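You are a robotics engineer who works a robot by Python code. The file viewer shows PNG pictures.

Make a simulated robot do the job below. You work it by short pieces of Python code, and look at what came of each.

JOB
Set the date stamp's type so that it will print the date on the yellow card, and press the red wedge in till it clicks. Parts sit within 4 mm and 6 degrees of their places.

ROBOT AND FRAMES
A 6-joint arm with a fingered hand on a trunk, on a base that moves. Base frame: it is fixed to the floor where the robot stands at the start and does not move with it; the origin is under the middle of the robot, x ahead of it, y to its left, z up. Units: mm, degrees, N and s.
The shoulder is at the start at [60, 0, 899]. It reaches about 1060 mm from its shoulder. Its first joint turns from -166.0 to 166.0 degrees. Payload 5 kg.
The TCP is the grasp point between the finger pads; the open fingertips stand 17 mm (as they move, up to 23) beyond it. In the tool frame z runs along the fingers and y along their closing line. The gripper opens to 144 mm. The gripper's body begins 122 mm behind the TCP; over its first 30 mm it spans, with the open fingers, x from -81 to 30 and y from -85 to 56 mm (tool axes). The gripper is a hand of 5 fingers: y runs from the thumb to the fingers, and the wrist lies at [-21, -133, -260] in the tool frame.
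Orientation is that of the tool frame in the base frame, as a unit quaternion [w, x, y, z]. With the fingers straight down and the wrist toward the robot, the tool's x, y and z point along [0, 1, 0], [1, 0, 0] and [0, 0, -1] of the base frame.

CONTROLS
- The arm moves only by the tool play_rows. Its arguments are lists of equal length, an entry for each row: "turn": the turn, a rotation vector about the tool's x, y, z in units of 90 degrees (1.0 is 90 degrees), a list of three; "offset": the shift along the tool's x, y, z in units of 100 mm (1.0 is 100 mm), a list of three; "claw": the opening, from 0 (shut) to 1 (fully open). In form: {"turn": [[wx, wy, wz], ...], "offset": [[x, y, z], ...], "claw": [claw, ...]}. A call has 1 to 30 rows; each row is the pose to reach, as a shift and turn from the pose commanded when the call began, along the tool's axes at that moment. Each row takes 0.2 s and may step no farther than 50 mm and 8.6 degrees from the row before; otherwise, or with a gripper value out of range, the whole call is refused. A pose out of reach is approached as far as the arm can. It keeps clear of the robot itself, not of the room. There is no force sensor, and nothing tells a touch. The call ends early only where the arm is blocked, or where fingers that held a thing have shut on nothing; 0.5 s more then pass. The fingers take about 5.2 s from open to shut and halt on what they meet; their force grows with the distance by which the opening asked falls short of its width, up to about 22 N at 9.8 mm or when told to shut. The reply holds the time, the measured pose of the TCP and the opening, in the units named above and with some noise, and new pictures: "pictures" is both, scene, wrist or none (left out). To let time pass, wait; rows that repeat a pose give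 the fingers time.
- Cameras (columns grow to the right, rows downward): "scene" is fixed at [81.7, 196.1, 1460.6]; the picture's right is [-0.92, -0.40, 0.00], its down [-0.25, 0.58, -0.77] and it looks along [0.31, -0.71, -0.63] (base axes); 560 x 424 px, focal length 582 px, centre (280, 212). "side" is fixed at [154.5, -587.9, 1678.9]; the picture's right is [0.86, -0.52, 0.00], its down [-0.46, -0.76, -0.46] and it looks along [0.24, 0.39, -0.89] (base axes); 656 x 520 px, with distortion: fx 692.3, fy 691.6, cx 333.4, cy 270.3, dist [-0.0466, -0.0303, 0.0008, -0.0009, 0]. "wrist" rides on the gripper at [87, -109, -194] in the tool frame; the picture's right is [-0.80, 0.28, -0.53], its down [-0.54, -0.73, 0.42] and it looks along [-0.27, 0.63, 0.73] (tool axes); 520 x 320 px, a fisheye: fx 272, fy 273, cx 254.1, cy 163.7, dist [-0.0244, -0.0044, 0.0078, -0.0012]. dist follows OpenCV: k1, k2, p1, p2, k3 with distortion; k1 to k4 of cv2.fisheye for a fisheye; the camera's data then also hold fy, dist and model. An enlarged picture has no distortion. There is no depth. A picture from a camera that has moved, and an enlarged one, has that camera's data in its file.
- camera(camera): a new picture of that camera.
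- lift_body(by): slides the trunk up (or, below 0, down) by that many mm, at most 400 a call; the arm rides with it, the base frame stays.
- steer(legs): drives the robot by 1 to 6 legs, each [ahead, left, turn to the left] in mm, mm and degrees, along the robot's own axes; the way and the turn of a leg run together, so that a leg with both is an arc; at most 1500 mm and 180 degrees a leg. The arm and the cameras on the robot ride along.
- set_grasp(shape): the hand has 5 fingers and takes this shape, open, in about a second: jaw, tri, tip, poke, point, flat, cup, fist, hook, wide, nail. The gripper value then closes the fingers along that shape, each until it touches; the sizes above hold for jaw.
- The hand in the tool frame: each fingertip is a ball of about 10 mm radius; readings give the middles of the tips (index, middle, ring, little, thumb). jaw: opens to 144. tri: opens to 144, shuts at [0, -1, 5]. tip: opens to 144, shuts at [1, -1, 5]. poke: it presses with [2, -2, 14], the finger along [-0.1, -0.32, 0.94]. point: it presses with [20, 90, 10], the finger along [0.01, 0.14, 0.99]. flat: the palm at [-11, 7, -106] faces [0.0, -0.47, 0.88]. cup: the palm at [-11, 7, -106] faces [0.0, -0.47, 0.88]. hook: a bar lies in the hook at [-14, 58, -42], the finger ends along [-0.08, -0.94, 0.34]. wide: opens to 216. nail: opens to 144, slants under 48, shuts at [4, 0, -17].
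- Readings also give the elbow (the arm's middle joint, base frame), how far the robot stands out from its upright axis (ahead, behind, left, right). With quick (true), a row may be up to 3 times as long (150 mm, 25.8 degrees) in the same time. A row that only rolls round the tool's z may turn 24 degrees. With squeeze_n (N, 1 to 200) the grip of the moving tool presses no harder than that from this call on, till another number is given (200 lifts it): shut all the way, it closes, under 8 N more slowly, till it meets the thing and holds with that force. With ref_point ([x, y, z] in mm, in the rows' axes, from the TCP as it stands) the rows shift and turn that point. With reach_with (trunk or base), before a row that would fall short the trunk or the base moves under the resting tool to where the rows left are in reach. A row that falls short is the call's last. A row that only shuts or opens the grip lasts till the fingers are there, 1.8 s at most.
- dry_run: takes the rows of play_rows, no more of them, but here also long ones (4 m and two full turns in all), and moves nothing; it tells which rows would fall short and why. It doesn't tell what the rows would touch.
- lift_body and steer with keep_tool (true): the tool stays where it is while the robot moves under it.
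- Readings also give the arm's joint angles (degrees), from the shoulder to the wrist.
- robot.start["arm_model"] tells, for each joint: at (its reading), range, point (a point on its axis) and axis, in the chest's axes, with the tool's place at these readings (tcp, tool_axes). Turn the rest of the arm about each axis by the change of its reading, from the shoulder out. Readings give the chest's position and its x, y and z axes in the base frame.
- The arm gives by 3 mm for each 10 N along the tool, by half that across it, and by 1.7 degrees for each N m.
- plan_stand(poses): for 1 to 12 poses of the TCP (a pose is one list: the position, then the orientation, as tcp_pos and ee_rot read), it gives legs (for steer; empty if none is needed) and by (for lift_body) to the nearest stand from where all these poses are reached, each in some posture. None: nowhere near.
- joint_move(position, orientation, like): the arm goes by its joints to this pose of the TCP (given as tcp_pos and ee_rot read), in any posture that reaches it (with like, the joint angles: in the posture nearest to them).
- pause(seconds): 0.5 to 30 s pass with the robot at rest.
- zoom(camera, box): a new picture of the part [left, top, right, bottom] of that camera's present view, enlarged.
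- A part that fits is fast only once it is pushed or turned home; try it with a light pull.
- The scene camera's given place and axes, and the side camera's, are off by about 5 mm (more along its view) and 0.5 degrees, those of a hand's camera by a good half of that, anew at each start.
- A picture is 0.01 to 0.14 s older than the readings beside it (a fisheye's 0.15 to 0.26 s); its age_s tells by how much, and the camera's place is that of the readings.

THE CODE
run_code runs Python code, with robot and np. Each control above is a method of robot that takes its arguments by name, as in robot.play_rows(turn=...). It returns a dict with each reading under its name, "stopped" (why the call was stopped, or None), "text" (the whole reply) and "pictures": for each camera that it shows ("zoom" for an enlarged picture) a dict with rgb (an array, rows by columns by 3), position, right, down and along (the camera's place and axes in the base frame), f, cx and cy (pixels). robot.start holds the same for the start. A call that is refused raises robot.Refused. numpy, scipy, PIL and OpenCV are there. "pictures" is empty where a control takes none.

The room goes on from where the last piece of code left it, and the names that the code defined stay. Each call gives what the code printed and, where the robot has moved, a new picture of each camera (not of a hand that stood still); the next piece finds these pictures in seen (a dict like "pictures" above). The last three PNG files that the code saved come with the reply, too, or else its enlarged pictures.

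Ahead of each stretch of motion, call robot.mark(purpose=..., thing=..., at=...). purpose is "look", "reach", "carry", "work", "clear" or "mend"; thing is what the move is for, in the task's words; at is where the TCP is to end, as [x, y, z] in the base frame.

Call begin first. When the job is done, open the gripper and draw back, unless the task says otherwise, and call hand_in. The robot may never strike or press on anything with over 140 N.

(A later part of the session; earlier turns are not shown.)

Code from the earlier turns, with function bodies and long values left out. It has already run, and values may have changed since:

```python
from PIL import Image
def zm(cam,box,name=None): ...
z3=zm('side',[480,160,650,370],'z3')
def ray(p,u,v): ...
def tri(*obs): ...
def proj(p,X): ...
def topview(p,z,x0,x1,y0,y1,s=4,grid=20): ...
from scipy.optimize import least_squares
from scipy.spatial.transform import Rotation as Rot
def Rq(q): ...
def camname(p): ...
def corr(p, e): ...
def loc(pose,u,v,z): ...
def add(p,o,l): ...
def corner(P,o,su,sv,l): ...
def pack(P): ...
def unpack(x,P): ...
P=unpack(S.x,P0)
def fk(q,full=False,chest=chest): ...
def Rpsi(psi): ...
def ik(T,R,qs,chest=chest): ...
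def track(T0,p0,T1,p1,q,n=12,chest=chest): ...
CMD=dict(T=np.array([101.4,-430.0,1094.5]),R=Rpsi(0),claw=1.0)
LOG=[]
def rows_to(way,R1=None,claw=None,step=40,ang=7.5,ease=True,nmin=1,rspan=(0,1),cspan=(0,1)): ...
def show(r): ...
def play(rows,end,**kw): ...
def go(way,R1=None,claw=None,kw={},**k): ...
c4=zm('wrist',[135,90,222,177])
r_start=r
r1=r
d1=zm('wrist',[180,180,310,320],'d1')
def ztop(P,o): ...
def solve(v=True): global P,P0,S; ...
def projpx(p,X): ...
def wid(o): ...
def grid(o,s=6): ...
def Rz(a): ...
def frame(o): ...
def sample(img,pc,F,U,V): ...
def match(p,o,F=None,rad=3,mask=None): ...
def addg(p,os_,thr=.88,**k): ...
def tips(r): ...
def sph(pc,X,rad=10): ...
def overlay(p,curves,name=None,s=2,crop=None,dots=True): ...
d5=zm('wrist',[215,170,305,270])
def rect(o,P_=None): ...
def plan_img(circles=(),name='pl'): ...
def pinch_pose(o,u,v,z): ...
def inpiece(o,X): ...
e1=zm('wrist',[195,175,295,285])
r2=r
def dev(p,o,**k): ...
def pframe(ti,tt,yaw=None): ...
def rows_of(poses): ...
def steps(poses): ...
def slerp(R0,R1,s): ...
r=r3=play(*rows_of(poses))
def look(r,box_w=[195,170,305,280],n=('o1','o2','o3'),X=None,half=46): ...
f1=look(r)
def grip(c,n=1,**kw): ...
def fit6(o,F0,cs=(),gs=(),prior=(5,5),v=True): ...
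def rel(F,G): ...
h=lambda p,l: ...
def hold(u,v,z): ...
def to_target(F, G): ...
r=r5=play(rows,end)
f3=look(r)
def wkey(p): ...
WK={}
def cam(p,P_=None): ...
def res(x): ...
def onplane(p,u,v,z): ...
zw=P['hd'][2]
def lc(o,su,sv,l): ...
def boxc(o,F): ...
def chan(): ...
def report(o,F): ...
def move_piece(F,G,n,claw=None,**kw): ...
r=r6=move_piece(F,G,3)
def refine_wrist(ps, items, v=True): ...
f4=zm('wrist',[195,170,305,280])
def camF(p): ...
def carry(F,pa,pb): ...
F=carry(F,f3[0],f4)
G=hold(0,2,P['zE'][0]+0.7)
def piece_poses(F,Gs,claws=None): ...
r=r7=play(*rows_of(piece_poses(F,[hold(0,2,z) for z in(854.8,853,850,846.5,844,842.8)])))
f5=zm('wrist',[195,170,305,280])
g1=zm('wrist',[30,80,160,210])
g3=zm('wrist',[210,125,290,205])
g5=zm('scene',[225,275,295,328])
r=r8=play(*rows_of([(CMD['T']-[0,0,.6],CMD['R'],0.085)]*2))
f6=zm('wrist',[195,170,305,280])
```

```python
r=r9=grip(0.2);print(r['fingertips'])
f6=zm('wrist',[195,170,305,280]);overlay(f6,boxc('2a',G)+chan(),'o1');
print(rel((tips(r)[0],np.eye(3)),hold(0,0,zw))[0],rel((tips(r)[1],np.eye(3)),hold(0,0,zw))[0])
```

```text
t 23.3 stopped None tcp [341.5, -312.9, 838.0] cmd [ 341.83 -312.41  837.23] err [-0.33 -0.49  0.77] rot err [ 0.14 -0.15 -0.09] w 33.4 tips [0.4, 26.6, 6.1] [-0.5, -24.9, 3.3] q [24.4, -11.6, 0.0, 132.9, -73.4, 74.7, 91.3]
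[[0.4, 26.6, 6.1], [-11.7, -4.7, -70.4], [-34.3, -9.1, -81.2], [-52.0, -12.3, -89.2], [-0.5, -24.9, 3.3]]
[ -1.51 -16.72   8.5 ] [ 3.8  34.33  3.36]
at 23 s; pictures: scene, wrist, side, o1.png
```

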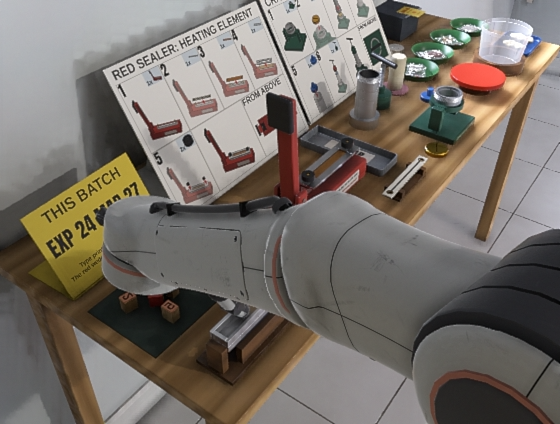

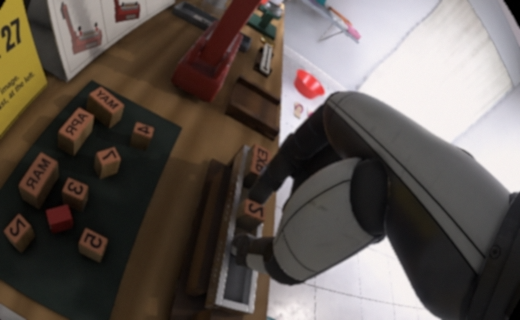

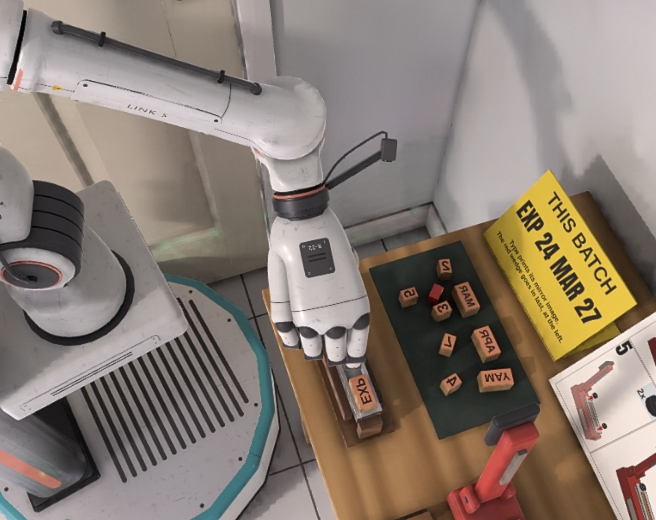

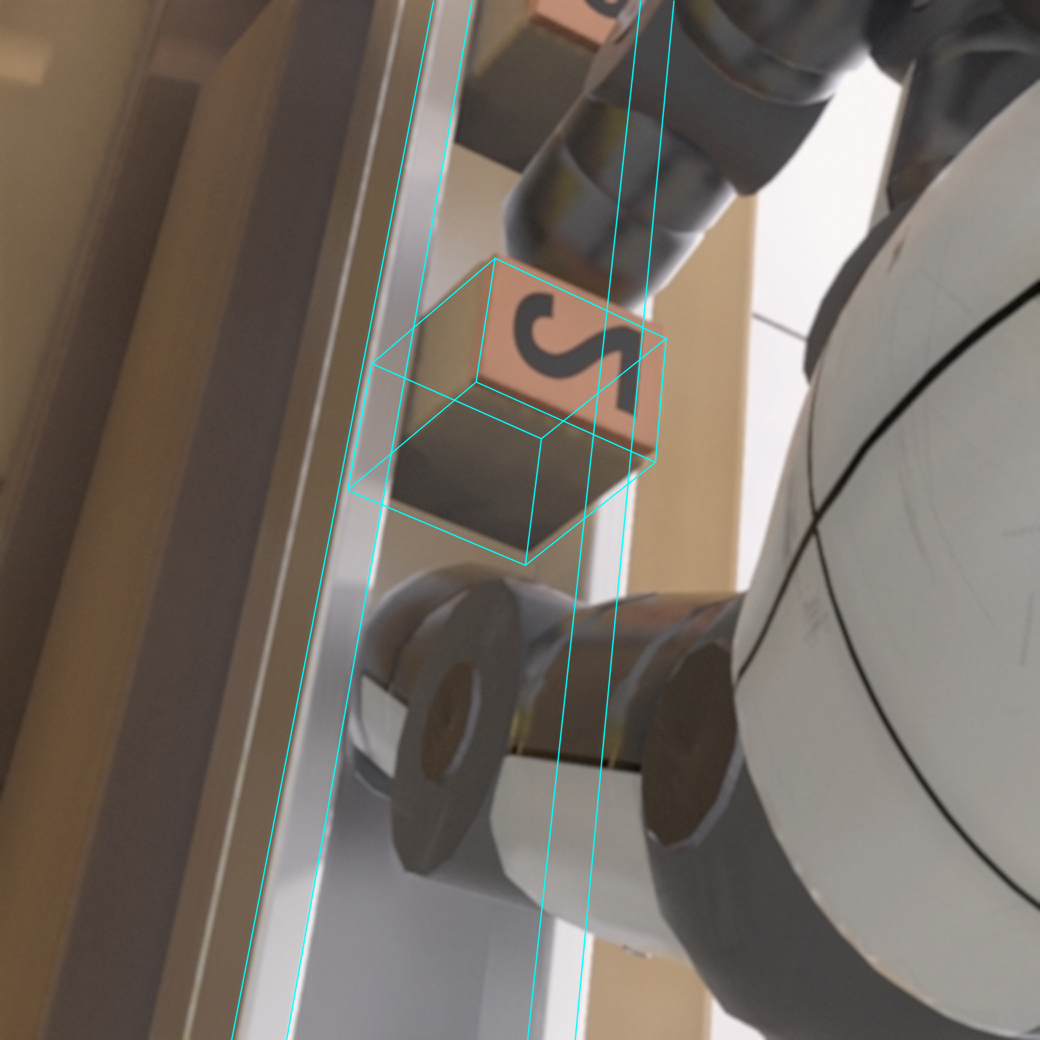

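```python
sc0=cam(robot.start['pictures']['scene'])
pw=zm('wrist',[0,0,110,110],'o1')
print('poster foot',tri((cam(z3),440,500),(sc0,180,224)))
o,d=ray(sc0,104,68)
for z in(980,1000,1020,1040): print((o+d*(z-o[2])/d[2]).round())
o,d=ray(sc0,180,224);print((o+d*(765-o[2])/d[2]).round())
PO,PR=pframe([1.5,23,4.6],[-.6,-25,3.3])
T,R=pinch_pose('4',0,0,812);R=Rpsi(P['p4'][2]-180)@PR.T;T=loc(P['p4'],0,0,806)-R@PO
T0=CMD['T'];vv=Rz(P['pH'][2])[:,1]
rows,end=rows_to([T0-2*vv+[0,0,6],T0-4*vv+[0,0,30],(T0+T)/2+[0,0,48],T+[-4,4,22],T],R,step=22,rspan=(.13,.92))
print(len(rows['claw']),robot.dry_run(**rows)['text'])
def preview(rows):
    q=np.array(LOG[-1][1]['joint angles'])
    for t,o in zip(rows['turn'],rows['offset']):
        T=CMD['T']+CMD['R']@np.array(o)*100;R=CMD['R']@Rot.from_rotvec(np.array(t)*np.pi/2).as_matrix()
        q,e=ik(T,R,q);print(T.round(),q.round(),'wrist',fk(q,True)[2][5].round(),'cam',(T+R@[87,-109,-194]).round())
preview(rows)
```

```text
poster foot (array([ 616.53, -501.28,  753.96]), [28.3, 28.3])
[ 789. -602.  980.]
[ 760. -569. 1000.]
[ 731. -535. 1020.]
[ 701. -502. 1040.]
[ 575. -481.  765.]
17 every row is in reach
fingertips at the last pose, as now bent (base frame): [[421.0, -420.0, 805.0], [454.0, -408.0, 880.0], [459.0, -385.0, 891.0], [463.0, -368.0, 900.0], [472.0, -420.0, 806.0]]
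[ 341. -314.  843.] [ 25. -12.   0. 133. -74.  75.  91.] wrist [ 367. -141. 1078.] cam [ 461. -209. 1021.]
[ 341. -315.  852.] [ 25. -13.   0. 132. -73.  76.  89.] wrist [ 367. -142. 1087.] cam [ 461. -210. 1030.]
[ 341. -316.  864.] [ 25. -14.   0. 131. -73.  77.  87.] wrist [ 366. -143. 1099.] cam [ 460. -211. 1042.]
[ 342. -317.  868.] [ 25. -12.   0. 128. -73.  81.  87.] wrist [ 378. -148. 1104.] cam [ 467. -222. 1048.]
[ 347. -323.  869.] [ 25.  -8.   0. 124. -73.  86.  89.] wrist [ 399. -161. 1108.] cam [ 481. -244. 1051.]
[ 358. -334.  870.] [ 26.  -3.   0. 119. -72.  90.  90.] wrist [ 426. -181. 1111.] cam [ 499. -272. 1054.]
[ 373. -347.  871.] [ 27.   3.   0. 112. -72.  96.  91.] wrist [ 457. -206. 1114.] cam [ 518. -304. 1056.]
[ 387. -360.  872.] [ 29.   9.   0. 104. -72. 102.  91.] wrist [ 486. -233. 1117.] cam [ 535. -337. 1058.]
[ 399. -372.  871.] [ 30.  14.   0.  98. -72. 108.  91.] wrist [ 510. -260. 1118.] cam [ 546. -369. 1059.]
[ 410. -383.  867.] [ 32.  19.   0.  91. -72. 114.  91.] wrist [ 532. -289. 1116.] cam [ 555. -401. 1056.]
[ 421. -395.  859.] [ 33.  25.   0.  84. -72. 119.  91.] wrist [ 551. -319. 1111.] cam [ 561. -432. 1049.]
[ 430. -405.  850.] [ 34.  30.   0.  77. -73. 125.  91.] wrist [ 566. -346. 1104.] cam [ 563. -459. 1041.]
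[ 437. -412.  841.] [ 36.  34.   0.  72. -73. 130.  92.] wrist [ 576. -370. 1096.] cam [ 562. -482. 1032.]
[ 441. -416.  833.] [ 37.  37.   0.  68. -74. 134.  92.] wrist [ 582. -390. 1089.] cam [ 558. -499. 1024.]
[ 444. -419.  824.] [ 37.  39.   0.  66. -73. 136.  93.] wrist [ 584. -402. 1081.] cam [ 555. -509. 1015.]
[ 445. -420.  816.] [ 38.  40.   0.  66. -72. 135.  94.] wrist [ 586. -403. 1073.] cam [ 556. -510. 1007.]
[ 446. -420.  810.] [ 38.  40.   0.  66. -72. 134.  95.] wrist [ 586. -404. 1067.] cam [ 557. -511. 1001.]
at 24 s; pictures: scene, wrist, side, o1.png
```

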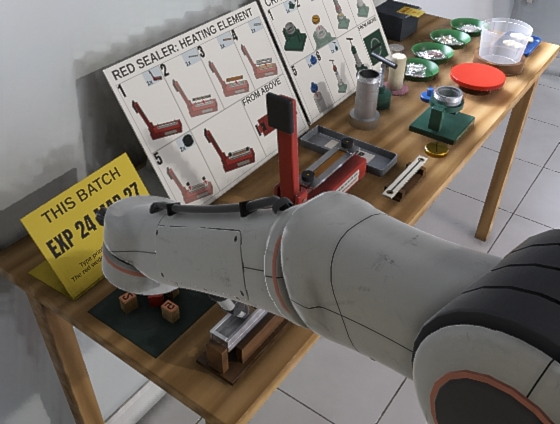

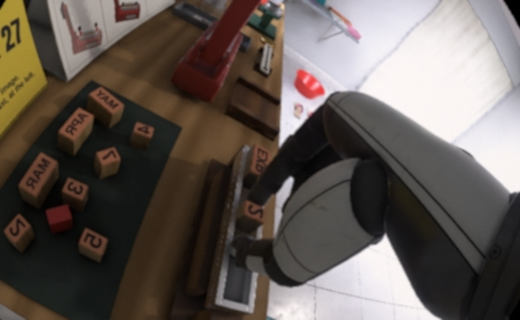

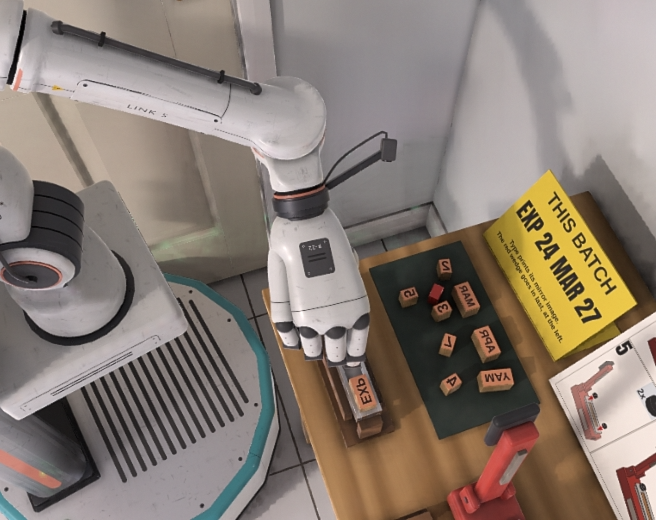

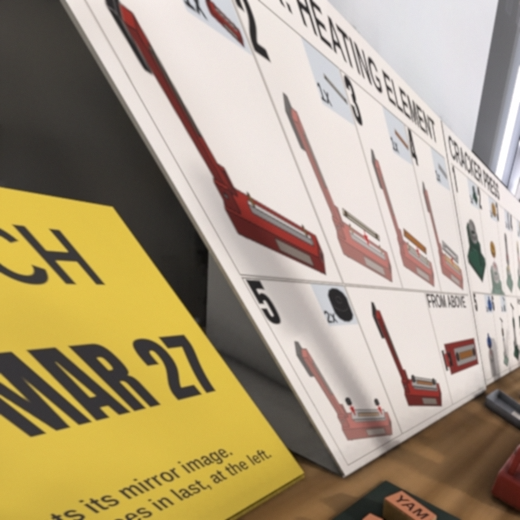

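```python
robot.mark(purpose='reach',thing='type 4',at=(T-[0,0,20]).tolist())
r=r10=play(rows,end);print(r['fingertips'])
print([inpiece('4',x) for x in tips(r)])
f7=look(r)
for p in f7: print([(o,dev(p,o)) for o in('4','7') if dev(p,o)])
def check_holder(name=None):
    pa=zm('side',[290,280,400,367]);pb=zm('side',[305,345,415,432])
    print('EXP',dev(pb,'EXP'))
    if name: Image.fromarray(np.concatenate([overlay(pa,chan(),s=1),overlay(pb,chan(),s=1)],1)).save(name+'.png')
    return pa,pb
pa,pb=check_holder('o2')
```

```text
t 28.2 stopped None tcp [446.9, -421.4, 811.4] cmd [ 445.53 -420.45  809.98] err [ 1.37 -0.95  1.42] rot err [-0.07 -0.04 -0.01] w 31.2 tips [4.7, 24.6, 5.8] [0.5, -26.0, 5.3] q [37.4, 40.2, 0.0, 65.9, -71.8, 133.9, 95.1]
[[4.7, 24.6, 5.8], [-16.1, -4.9, -66.6], [-35.1, -10.1, -79.0], [-50.9, -11.8, -88.1], [0.5, -26.0, 5.3]]
[array([-23.95,  -4.09,  15.21]), array([26.78, -2.1 , 14.28])]
cam-tcp [-1.63  0.44 -1.58]
[('4', (array([-1.57,  1.26]), -0.05, np.float64(0.95)))]
[('7', (array([0.04, 0.08]), 0.25, np.float64(1.0)))]
[('4', (array([4.39, 2.09]), 2.85, np.float64(0.45)))]
EXP (array([-0.02, -0.02]), -0.03, np.float64(1.0))
at 28 s; pictures: scene, wrist, side, o1.png, o3.png, o2.png
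```

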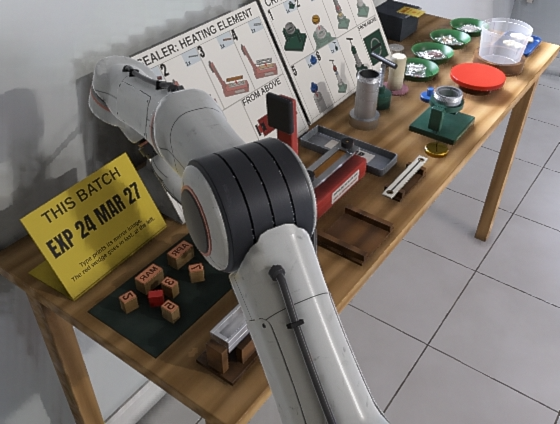

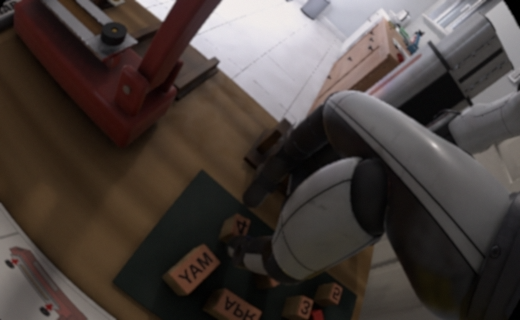

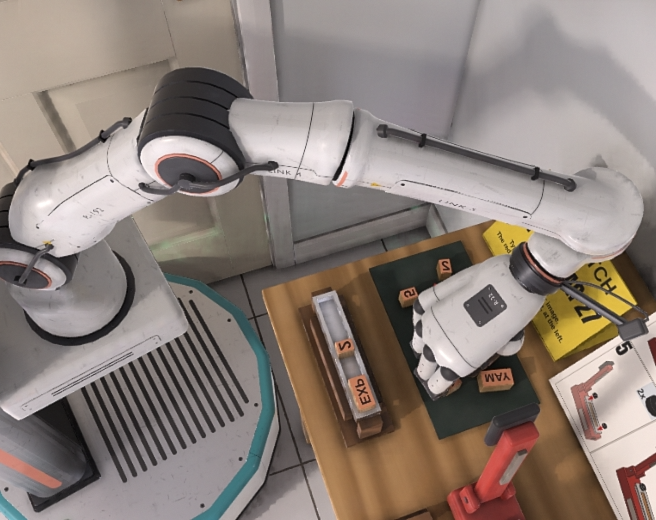

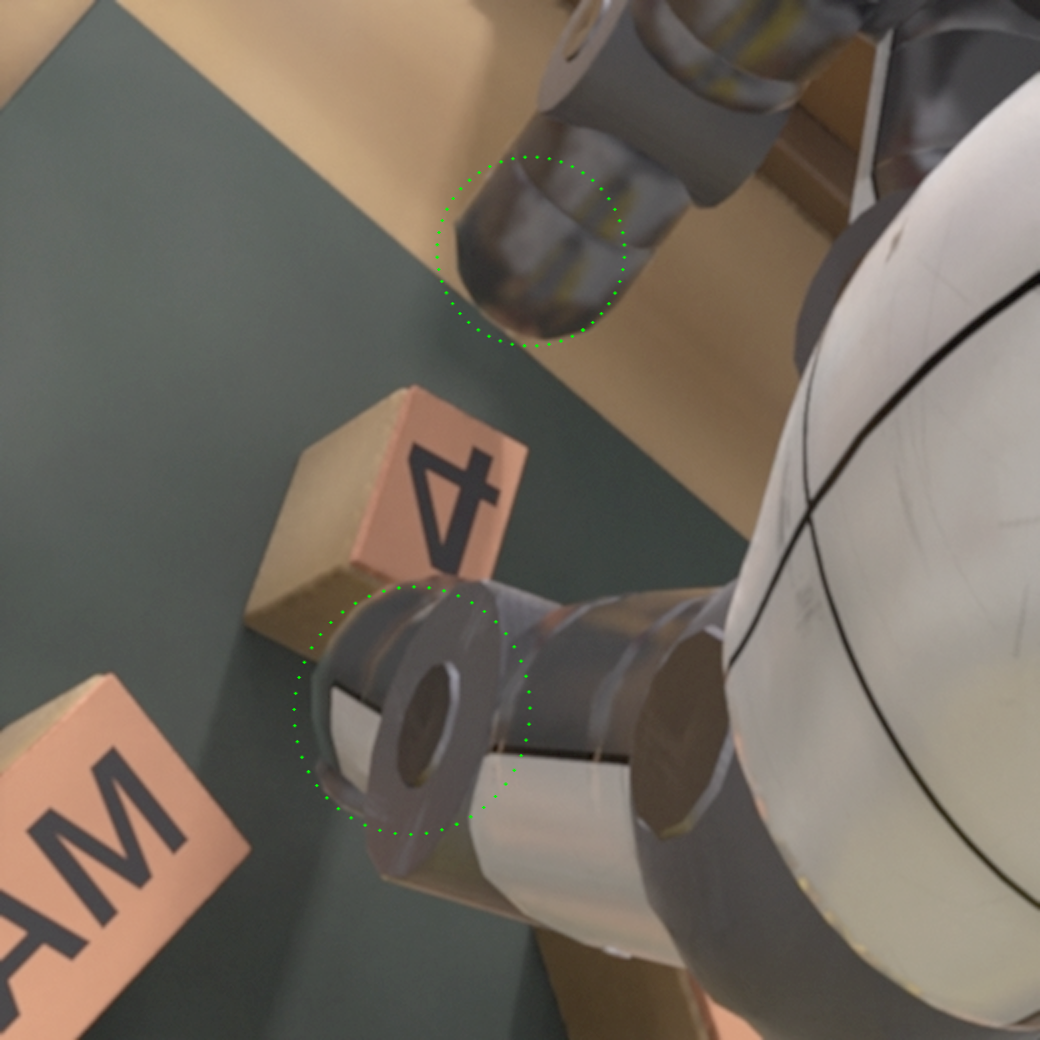

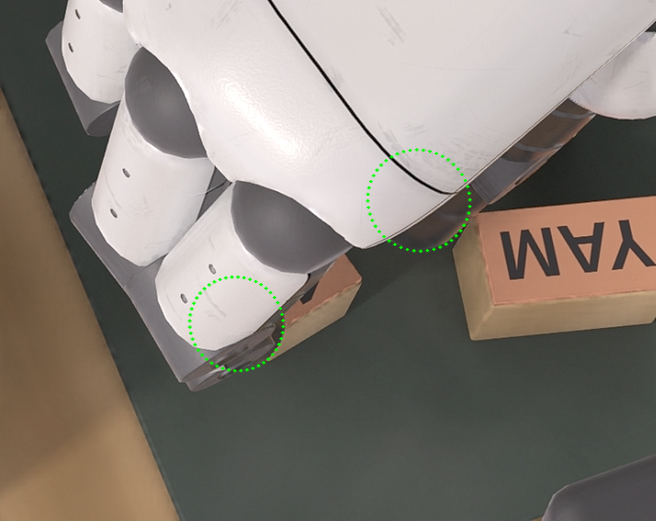

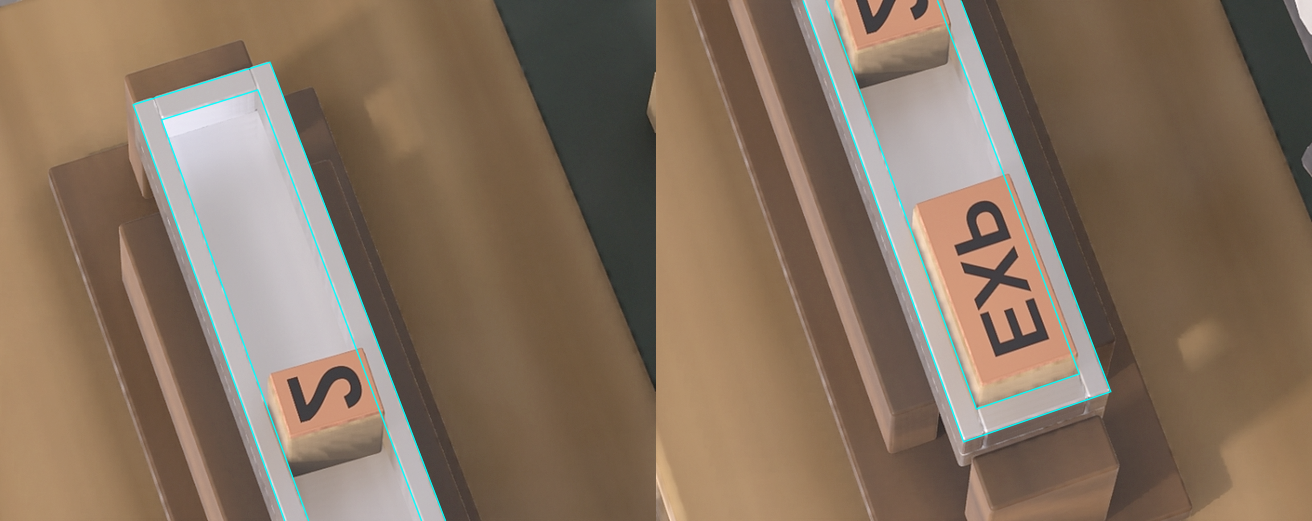

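```python
g1=zm('wrist',[190,255,270,320]);g2=zm('wrist',[270,260,350,320])
refine_wrist(f7[0],[(f7[0],'4',lambda U,V:U<4),(g1,'APR',None),(g2,'3',None),(g2,'5',None)])
HE=[(r_start,c4,dict(T=np.array([101.4,-430.0,1094.5]),R=Rpsi(0)))]
def cmd_of(rr): return [c for c,x in LOG if x['t']==rr['t']][0]
for rr,p in((r1,d1),(r2,e1),(r3,f1[0]),(r5,f3[0]),(r6,f4),(r7,f5),(r10,f7[0])): HE.append((rr,p,cmd_of(rr)))
def handeye(v=True):
    global CT
    Rm=Rot.from_matrix([camF(p)[1].T@c['R'] for rr,p,c in HE]).mean().as_matrix()
    ts=np.array([camF(p)[1].T@(c['T']-camF(p)[0]) for rr,p,c in HE]);CT=(ts.mean(0),Rm)
    if v:
        for rr,p,c in HE:
            A=camF(p);T=A[0]+A[1]@CT[0];print('true-cmd',T-c['T'],'true-read',T-rr['tcp_pos'],np.degrees(Rot.from_matrix(c['R'].T@A[1]@Rm).as_rotvec()))
handeye();print(-CT[1].T@CT[0])
def toolF(p):
    A=camF(p);return A[0]+A[1]@CT[0],A[1]@CT[1]
def ttips(r,p):
    T,R=toolF(p);return T+R@r['fingertips'][0],T+R@r['fingertips'][4]
print([inpiece('4',x) for x in ttips(r10,f7[0])])
ims=[overlay(p,[sph(cam(p),x,a) for x,a in zip(ttips(rr,p),(9.2,10.5))],s=1) for rr,p in((r1,d5),(r2,e1),(r3,f1[0]),(r5,f3[0]),(r7,f5),(r10,f7[0]))]
Image.fromarray(np.concatenate([np.concatenate(ims[:3],1),np.concatenate(ims[3:],1)])).save('o1.png')
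P['p2a_h']=np.append(loc(P['pH'],0,1.5,0)[:2],P['pH'][2]);print(dev(pa,'2a_h'))
```

```text
wrist fix [-0.91  0.76 -0.86  0.04 -0.15 -0.12] 0.6
true-cmd [ 0.11 -1.51 -0.92] true-read [ 0.01 -1.41 -1.02] [-0.04  0.05  0.04]
true-cmd [ 0.49  0.42 -1.55] true-read [-0.21  0.62 -1.35] [-0.14  0.1   0.18]
true-cmd [-0.39  0.6   0.41] true-read [ 0.75 -0.11 -0.08] [ 0.05  0.16 -0.13]
true-cmd [0.69 0.32 0.86] true-read [-0.17 -0.68  1.62] [ 0.15 -0.14  0.2 ]
true-cmd [-0.28 -0.01  0.29] true-read [-0.45 -0.82 -0.65] [-0.22  0.   -0.06]
true-cmd [0.26 0.42 0.32] true-read [-0.66  0.52 -0.15] [-0.   -0.06 -0.07]
true-cmd [ 0.52 -0.09  0.9 ] true-read [0.45 0.1  0.63] [ 0.18 -0.15 -0.13]
true-cmd [ 1.42 -0.57 -0.36] true-read [ 0.05  0.37 -1.78] [ 0.02  0.03 -0.02]
[  87.14 -109.96 -194.83]
[array([-23.89,  -3.73,  13.4 ]), array([26.84, -1.72, 12.54])]
(array([-0.51,  2.2 ]), -2.42, np.float64(1.0))
at 28 s; pictures: o1.png
```

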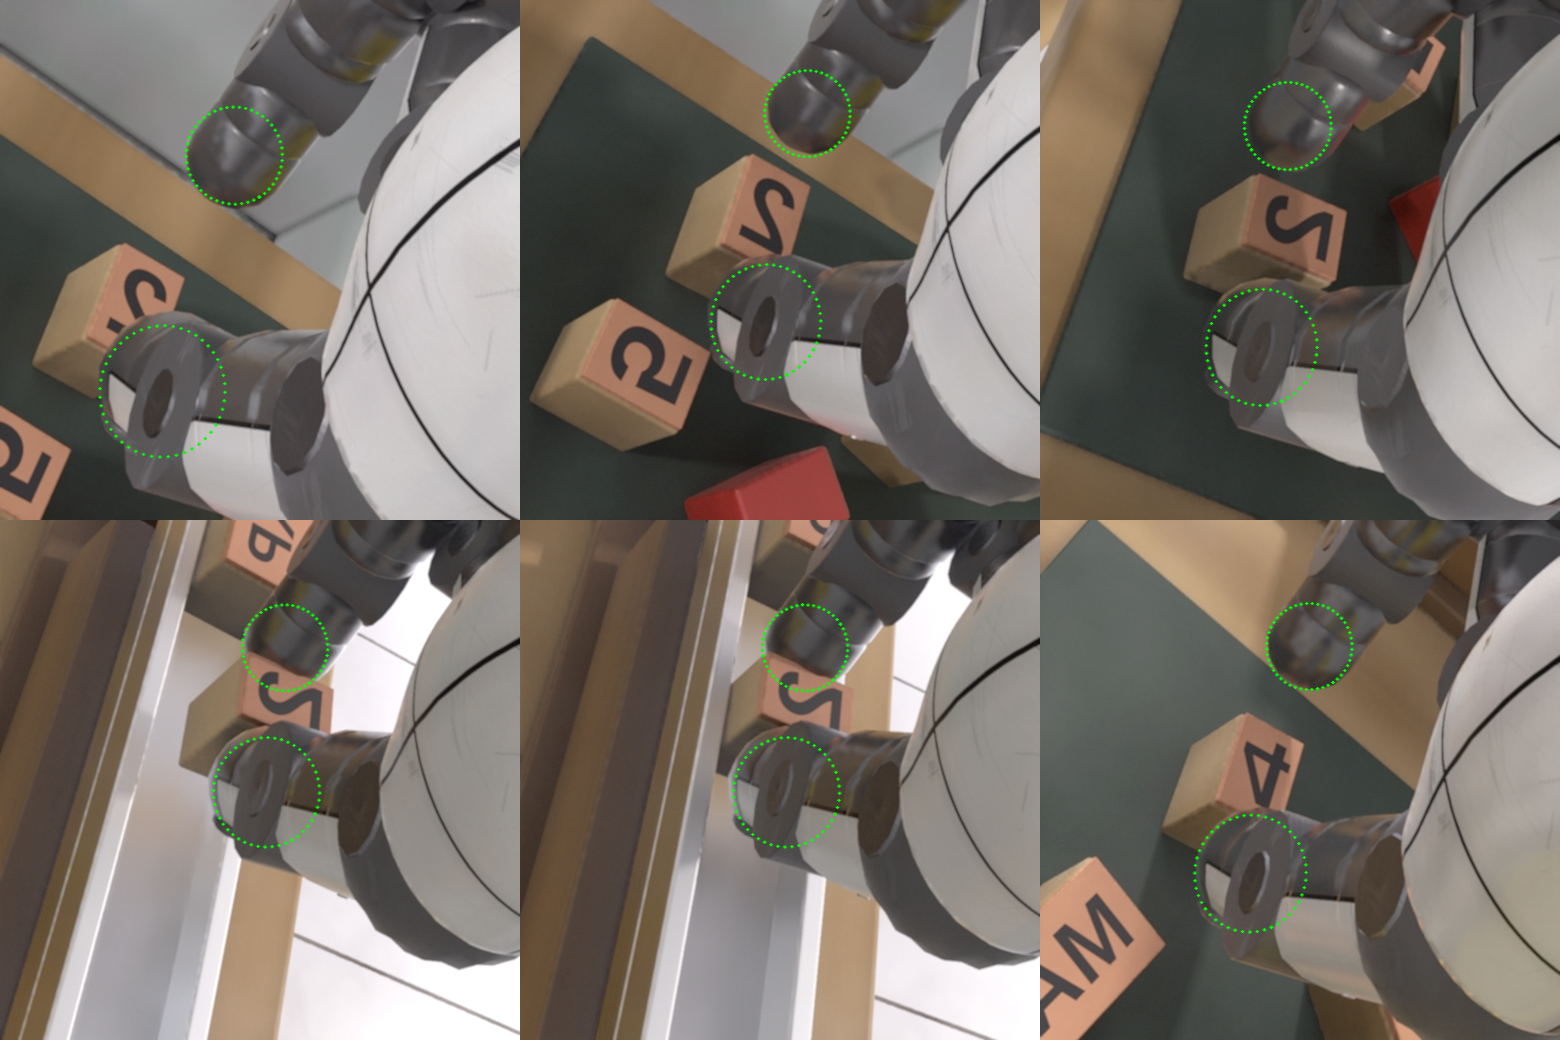

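```python
T=CMD['T']+Rz(P['p4'][2])@[-0.8,1.0,-18]
r=go([T],step=7);print([inpiece('4',x) for x in tips(r)])
r=r11=grip(0.118,n=2,squeeze_n=4);print(r['fingertips'])
print([inpiece('4',x) for x in tips(r)])
f8=look(r)
print(dev(f8[0],'4',rad=8))
```

```text
t 29.5 stopped None tcp [446.0, -420.0, 792.0] cmd [ 444.72 -419.46  791.98] err [ 1.28 -0.54  0.02] rot err [-0.23 -0.04 -0.01] w 34.6 tips [10.4, 23.7, 6.0] [0.5, -26.0, 5.3] q [37.3, 40.6, 0.0, 67.8, -69.1, 130.3, 98.4]
[array([-24.21,  -8.41,  -4.34]), array([25.88, -0.69, -5.19])]
t 31.6 stopped None tcp [446.0, -420.1, 792.2] cmd [ 444.72 -419.46  791.98] err [ 1.28 -0.64  0.22] rot err [-0.23 -0.04 -0.01] w 20.5 tips [0.5, 21.3, 4.1] [0.5, -19.4, 4.2] q [37.3, 40.6, 0.0, 67.8, -69.1, 130.3, 98.4]
[[0.5, 21.3, 4.1], [-12.8, -5.2, -75.9], [-34.9, -10.4, -86.7], [-51.8, -10.4, -94.6], [0.5, -19.4, 4.2]]
[array([-21.32,   1.27,  -2.32]), array([19.32, -0.5 , -3.69])]
cam-tcp [-0.37  0.05 -0.76]
(array([-2.83,  1.84]), -3.86, np.float64(0.99))
at 32 s; pictures: scene, wrist, side, o1.png, o2.png, o3.png
```

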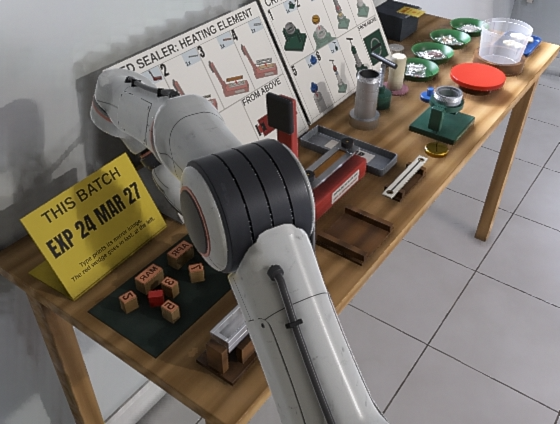

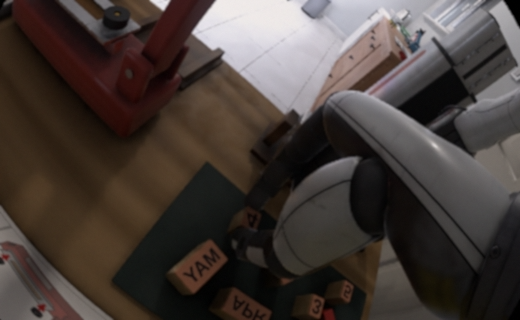

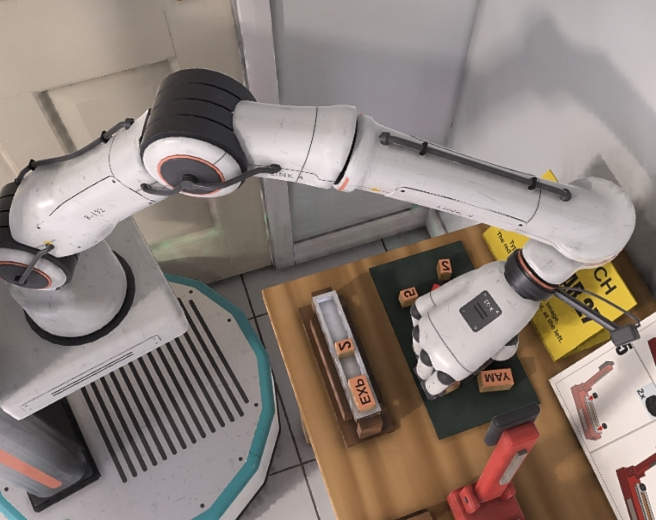

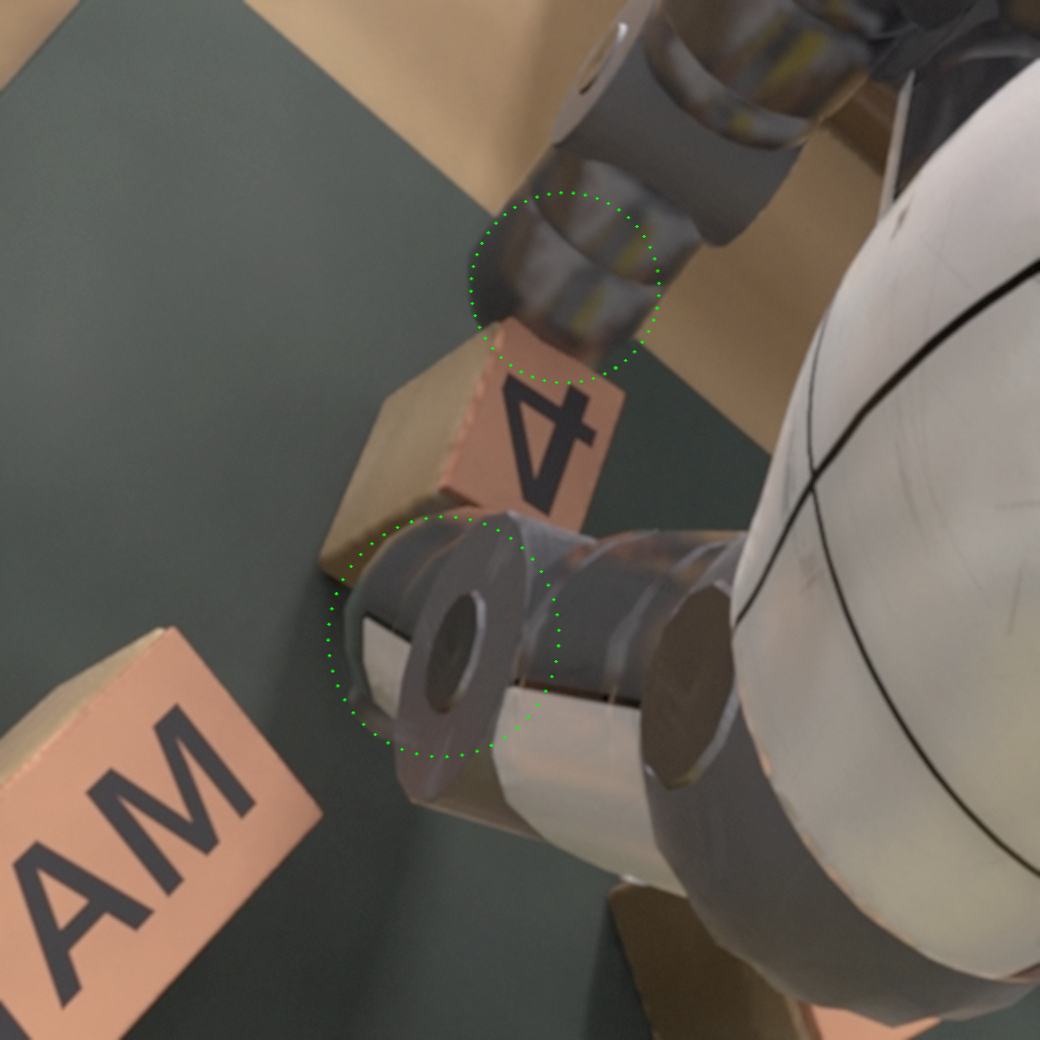

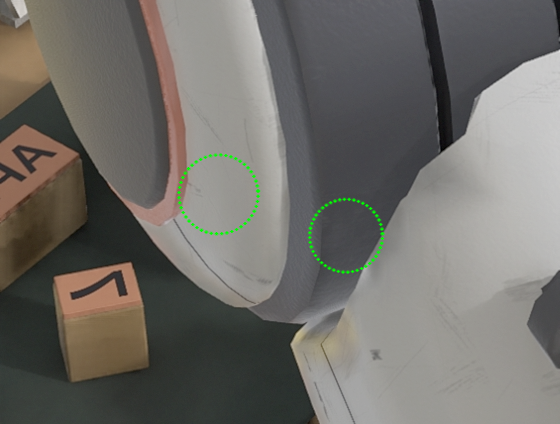

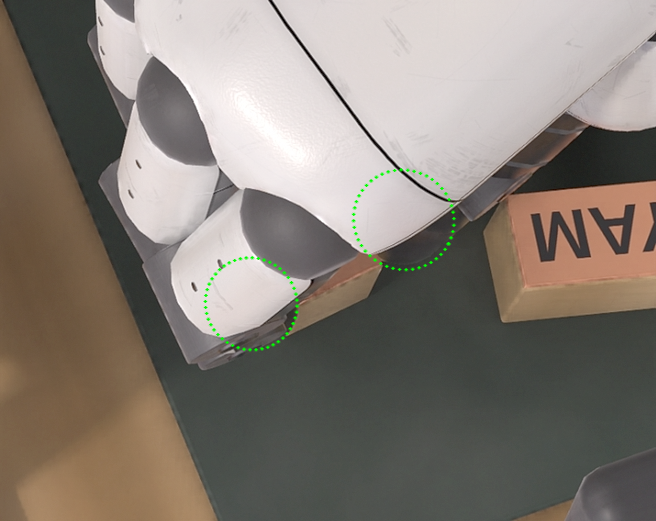

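```python
g1=zm('wrist',[190,255,270,320]);g2=zm('wrist',[280,260,360,320])
refine_wrist(f8[0],[(g1,'APR',None),(g2,'3',None),(g2,'5',None)])
cs=h(f8[0],[(-1,-1,1,514,316),(-1,1,1,627,393),(1,-1,1,448,486),(1,-1,0,317,566),(-1,-1,0,384,400)])+[(f8[2],1,-1,0,367,298)]
F=fit6('4',frame('4'),cs,prior=(20,20));print(rel(F,frame('4')),[rel((x,np.eye(3)),F)[0] for x in ttips(r11,f8[0])])
G=hold(0,24,zw+25.9+5)
T,R=to_target(F,G);T0=CMD['T']
rows,end=rows_to([T0+[0,0,25],T0*.45+T*.55+[12,14,40],T+[6,1,12],T],R,step=18,rspan=(.1,.9))
print(len(rows['claw']),robot.dry_run(**rows)['text'])
robot.mark(purpose='carry',thing='type 4',at=(T+Rz(P['pH'][2])@[0,-40,-16]).tolist())
r=r12=play(rows,end);print(r['fingertips'])
def views(X):
    out=[zm('wrist',[195,170,305,280])]
    for c,k in(('scene',1),('side',1.18)):
        u,v=proj(cam(robot.start['pictures'][c]),X);hh=36*k
        out.append(zm(c,[int(u-hh),int(v-hh*.77),int(u+hh),int(v+hh*.77)]))
    return out
def showv(ps,curves):
    for p,n in zip(ps,('o1','o2','o3')): overlay(p,curves,n)
f9=views(G[0]-[0,0,12]);showv(f9,chan())
```

```text
wrist fix [ 0.03  0.33 -0.09  0.01 -0.05 -0.06] 0.3
fit rms 0.3 sd [0.59 0.52 0.73 1.31 1.42 1.32]
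(array([-2.66,  2.49, -0.51]), array([-0.87, -3.04, -5.33])) [array([-18.45,  -1.99,  -1.56]), array([22.05,  0.07, -5.03])]
19 every row is in reach
fingertips at the last pose, as now bent (base frame): [[324.0, -298.0, 857.0], [358.0, -290.0, 936.0], [368.0, -269.0, 946.0], [371.0, -253.0, 955.0], [364.0, -303.0, 855.0]]
t 35.9 stopped None tcp [344.7, -300.3, 860.5] cmd [ 344.61 -300.52  859.76] err [0.09 0.22 0.74] rot err [-0.12 -0.04  0.2 ] w 19.6 tips [0.7, 20.6, 7.1] [-1.9, -19.9, 4.5] q [34.8, 16.9, 0.0, 95.1, -67.2, 135.0, 104.8]
[[0.7, 20.6, 7.1], [-11.7, -4.0, -78.1], [-35.1, -8.4, -88.8], [-51.9, -10.5, -95.6], [-1.9, -19.9, 4.5]]
at 36 s; pictures: scene, wrist, side, o1.png, o2.png, o3.png
```

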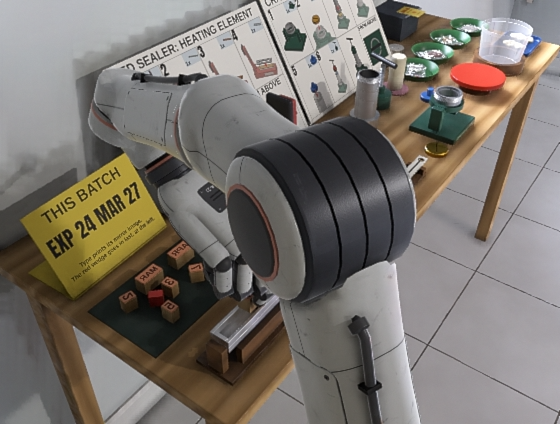

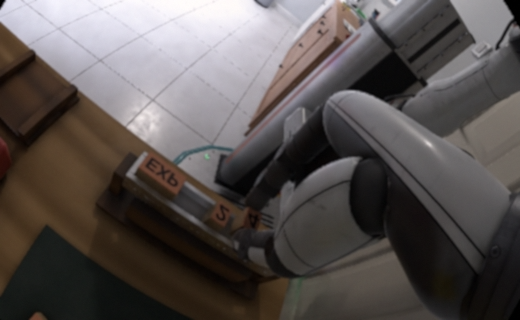

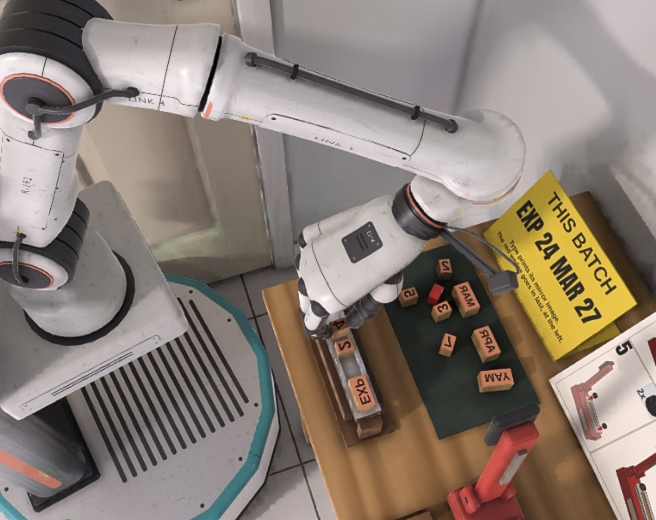

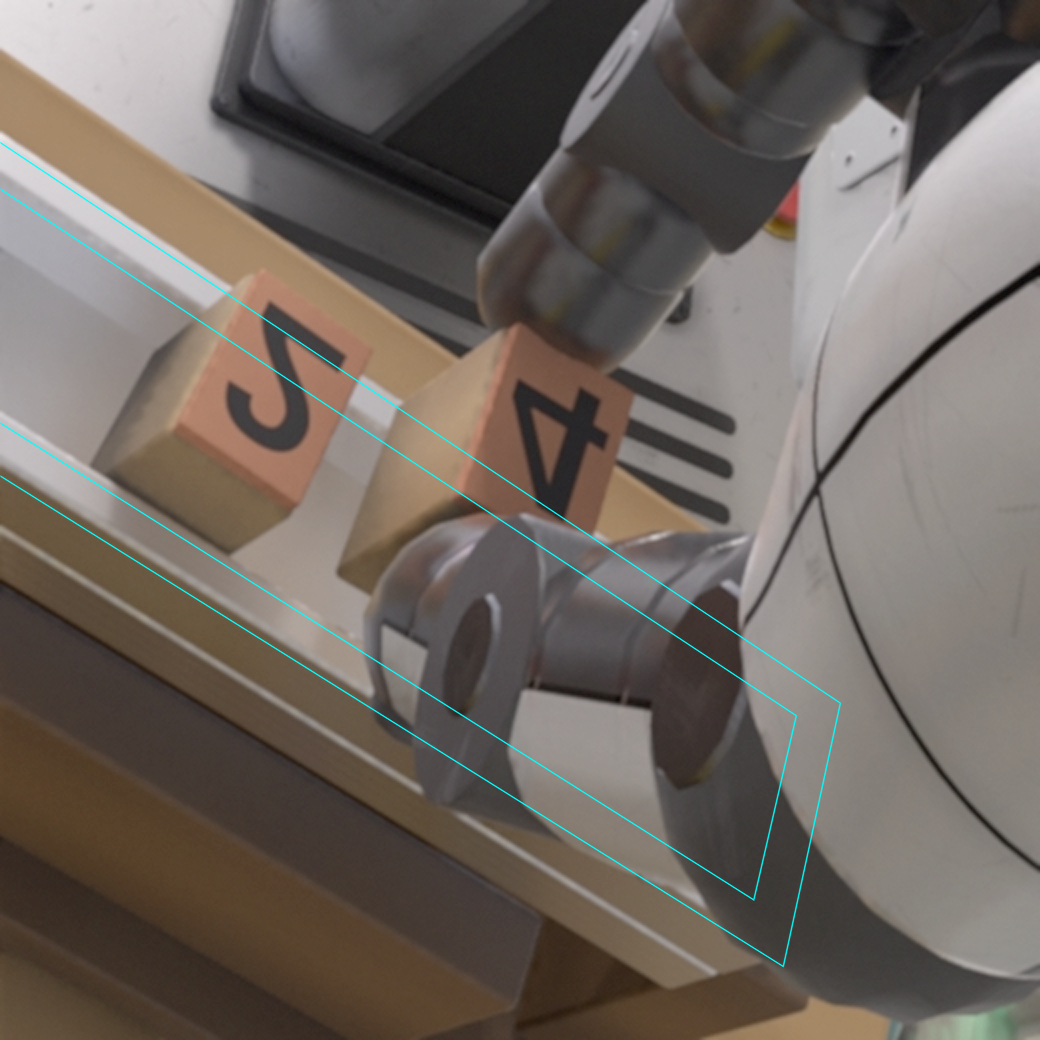

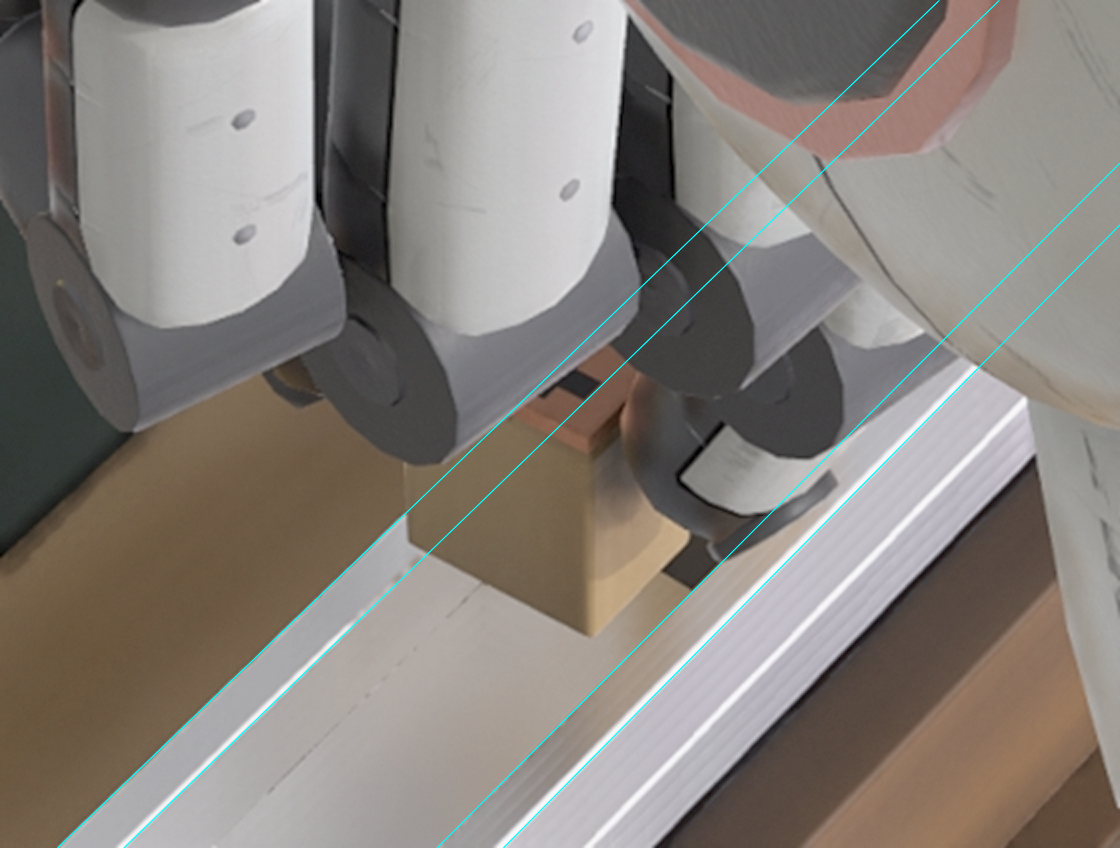

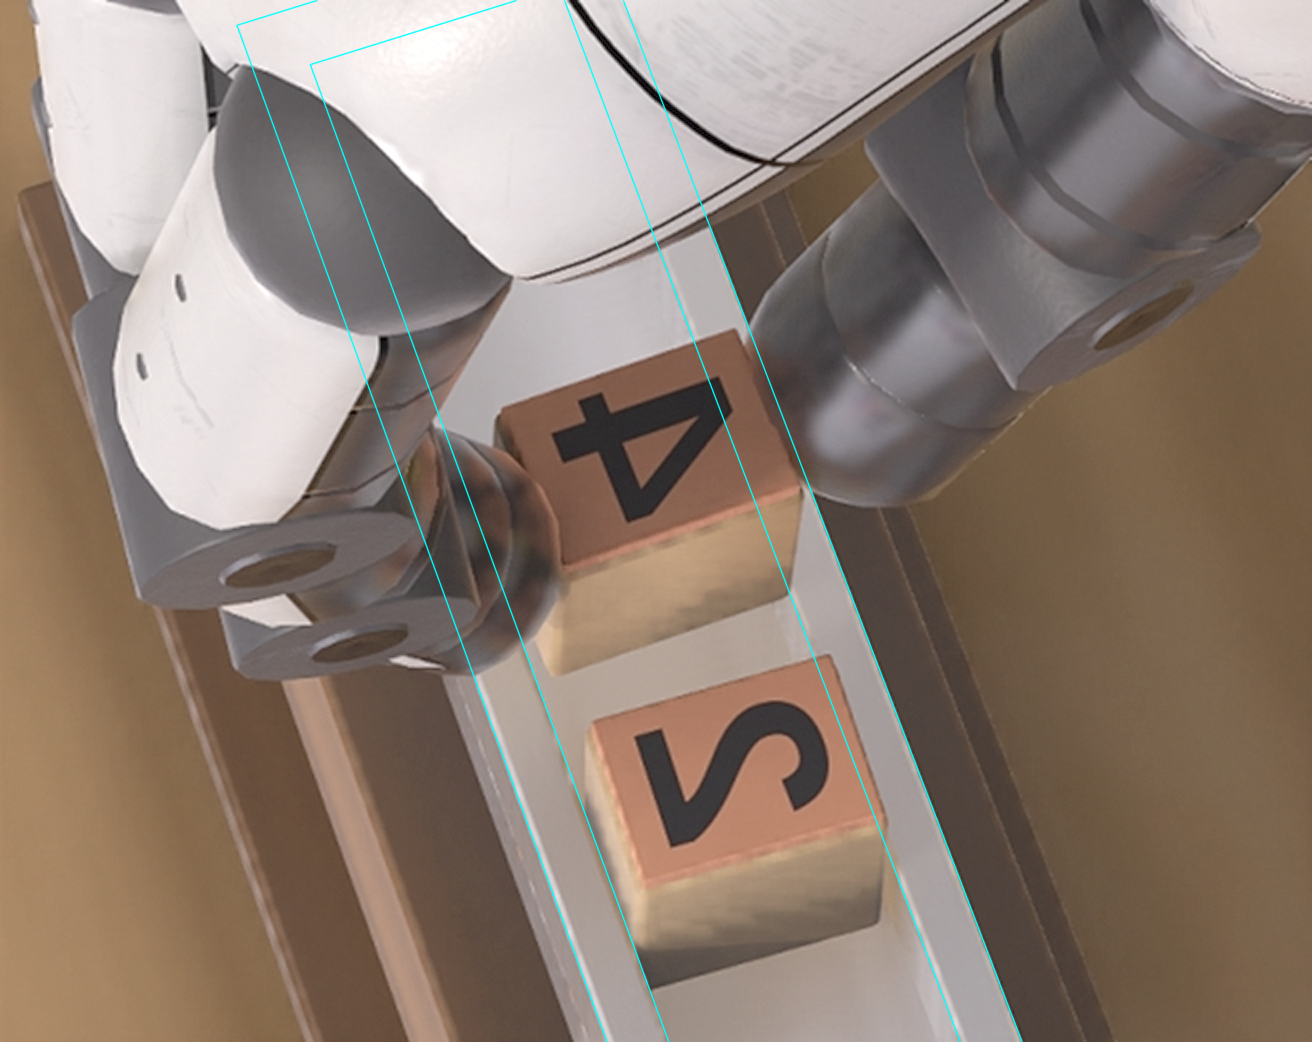

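```python
def seth(o,p,v0=None):
    if v0 is not None: P['p'+o]=np.append(loc(P['pH'],0,v0,0)[:2],P['pH'][2])
    for _ in range(2):
        d,a,c=dev(p,o);P['p'+o]=np.append(loc(P['p'+o],d[0],d[1],0)[:2],P['p'+o][2]+a)
    print(o,*rel(frame(o),hold(0,0,zw)),c)
seth('2a_h',f9[2])
g3=zm('wrist',[120,135,200,215])
refine_wrist(f9[0],[(g3,'EXP',None),(f9[0],'2a_h',None)])
cs=h(f9[0],[(-1,-1,1,521,322),(-1,1,1,636,393),(1,-1,0,335,571)])+h(f9[1],[(-1,1,1,588,436),(-1,1,0,591,640),(1,1,0,407,542)])+h(f9[2],[(-1,1,1,502,408),(1,1,1,737,328),(1,-1,1,802,484),(-1,-1,1,564,565),(-1,-1,0,552,677),(1,-1,0,789,596)])
F=fit6('4',G,cs,prior=(20,20));report('4',F)
gs=[]
for p,m in((f9[2],None),(f9[0],lambda U,V:U<5)):
    L,UV,c=match(p,'4',F,mask=m);print(c);gs.append((p,L,UV))
F=fit6('4',F,cs,gs,prior=(20,20));report('4',F)
print([rel((x,np.eye(3)),F)[0] for x in ttips(r12,f9[0])])
Image.fromarray(np.concatenate([overlay(p,boxc('4',F)+chan(),s=2,crop=c) for p,c in zip(f9,([130,120,370,360],[150,130,390,370],[200,130,440,370]))],1)).save('o1.png')
```

```text
2a_h [-0.49  3.75 14.61] [ 0.    0.   -2.37] 0.99
wrist fix [-0.03  0.58 -1.07 -0.05 -0.03 -0.09] 0.55
fit rms 0.52 sd [0.12 0.12 0.19 0.45 0.38 0.4 ]
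top [ 0.13 26.05 32.99] [2.35 1.7  1.75]
bottom corners [[10.07, 35.38, 7.13], [10.55, 19.51, 6.48], [-11.39, 18.82, 7.11], [-11.87, 34.7, 7.77]]
0.9902415604145834
0.9900587947626948
fit rms 0.73 sd [0.05 0.07 0.17 0.37 0.3  0.28]
top [-0.09 25.82 32.85] [2.91 1.15 2.02]
bottom corners [[10.06, 35.45, 7.18], [10.61, 19.58, 6.37], [-11.33, 18.8, 6.79], [-11.89, 34.67, 7.6]]
[array([-18.72,  -1.83,  -6.48]), array([21.83,  1.16, -6.48])]
at 36 s; pictures: o1.png
```

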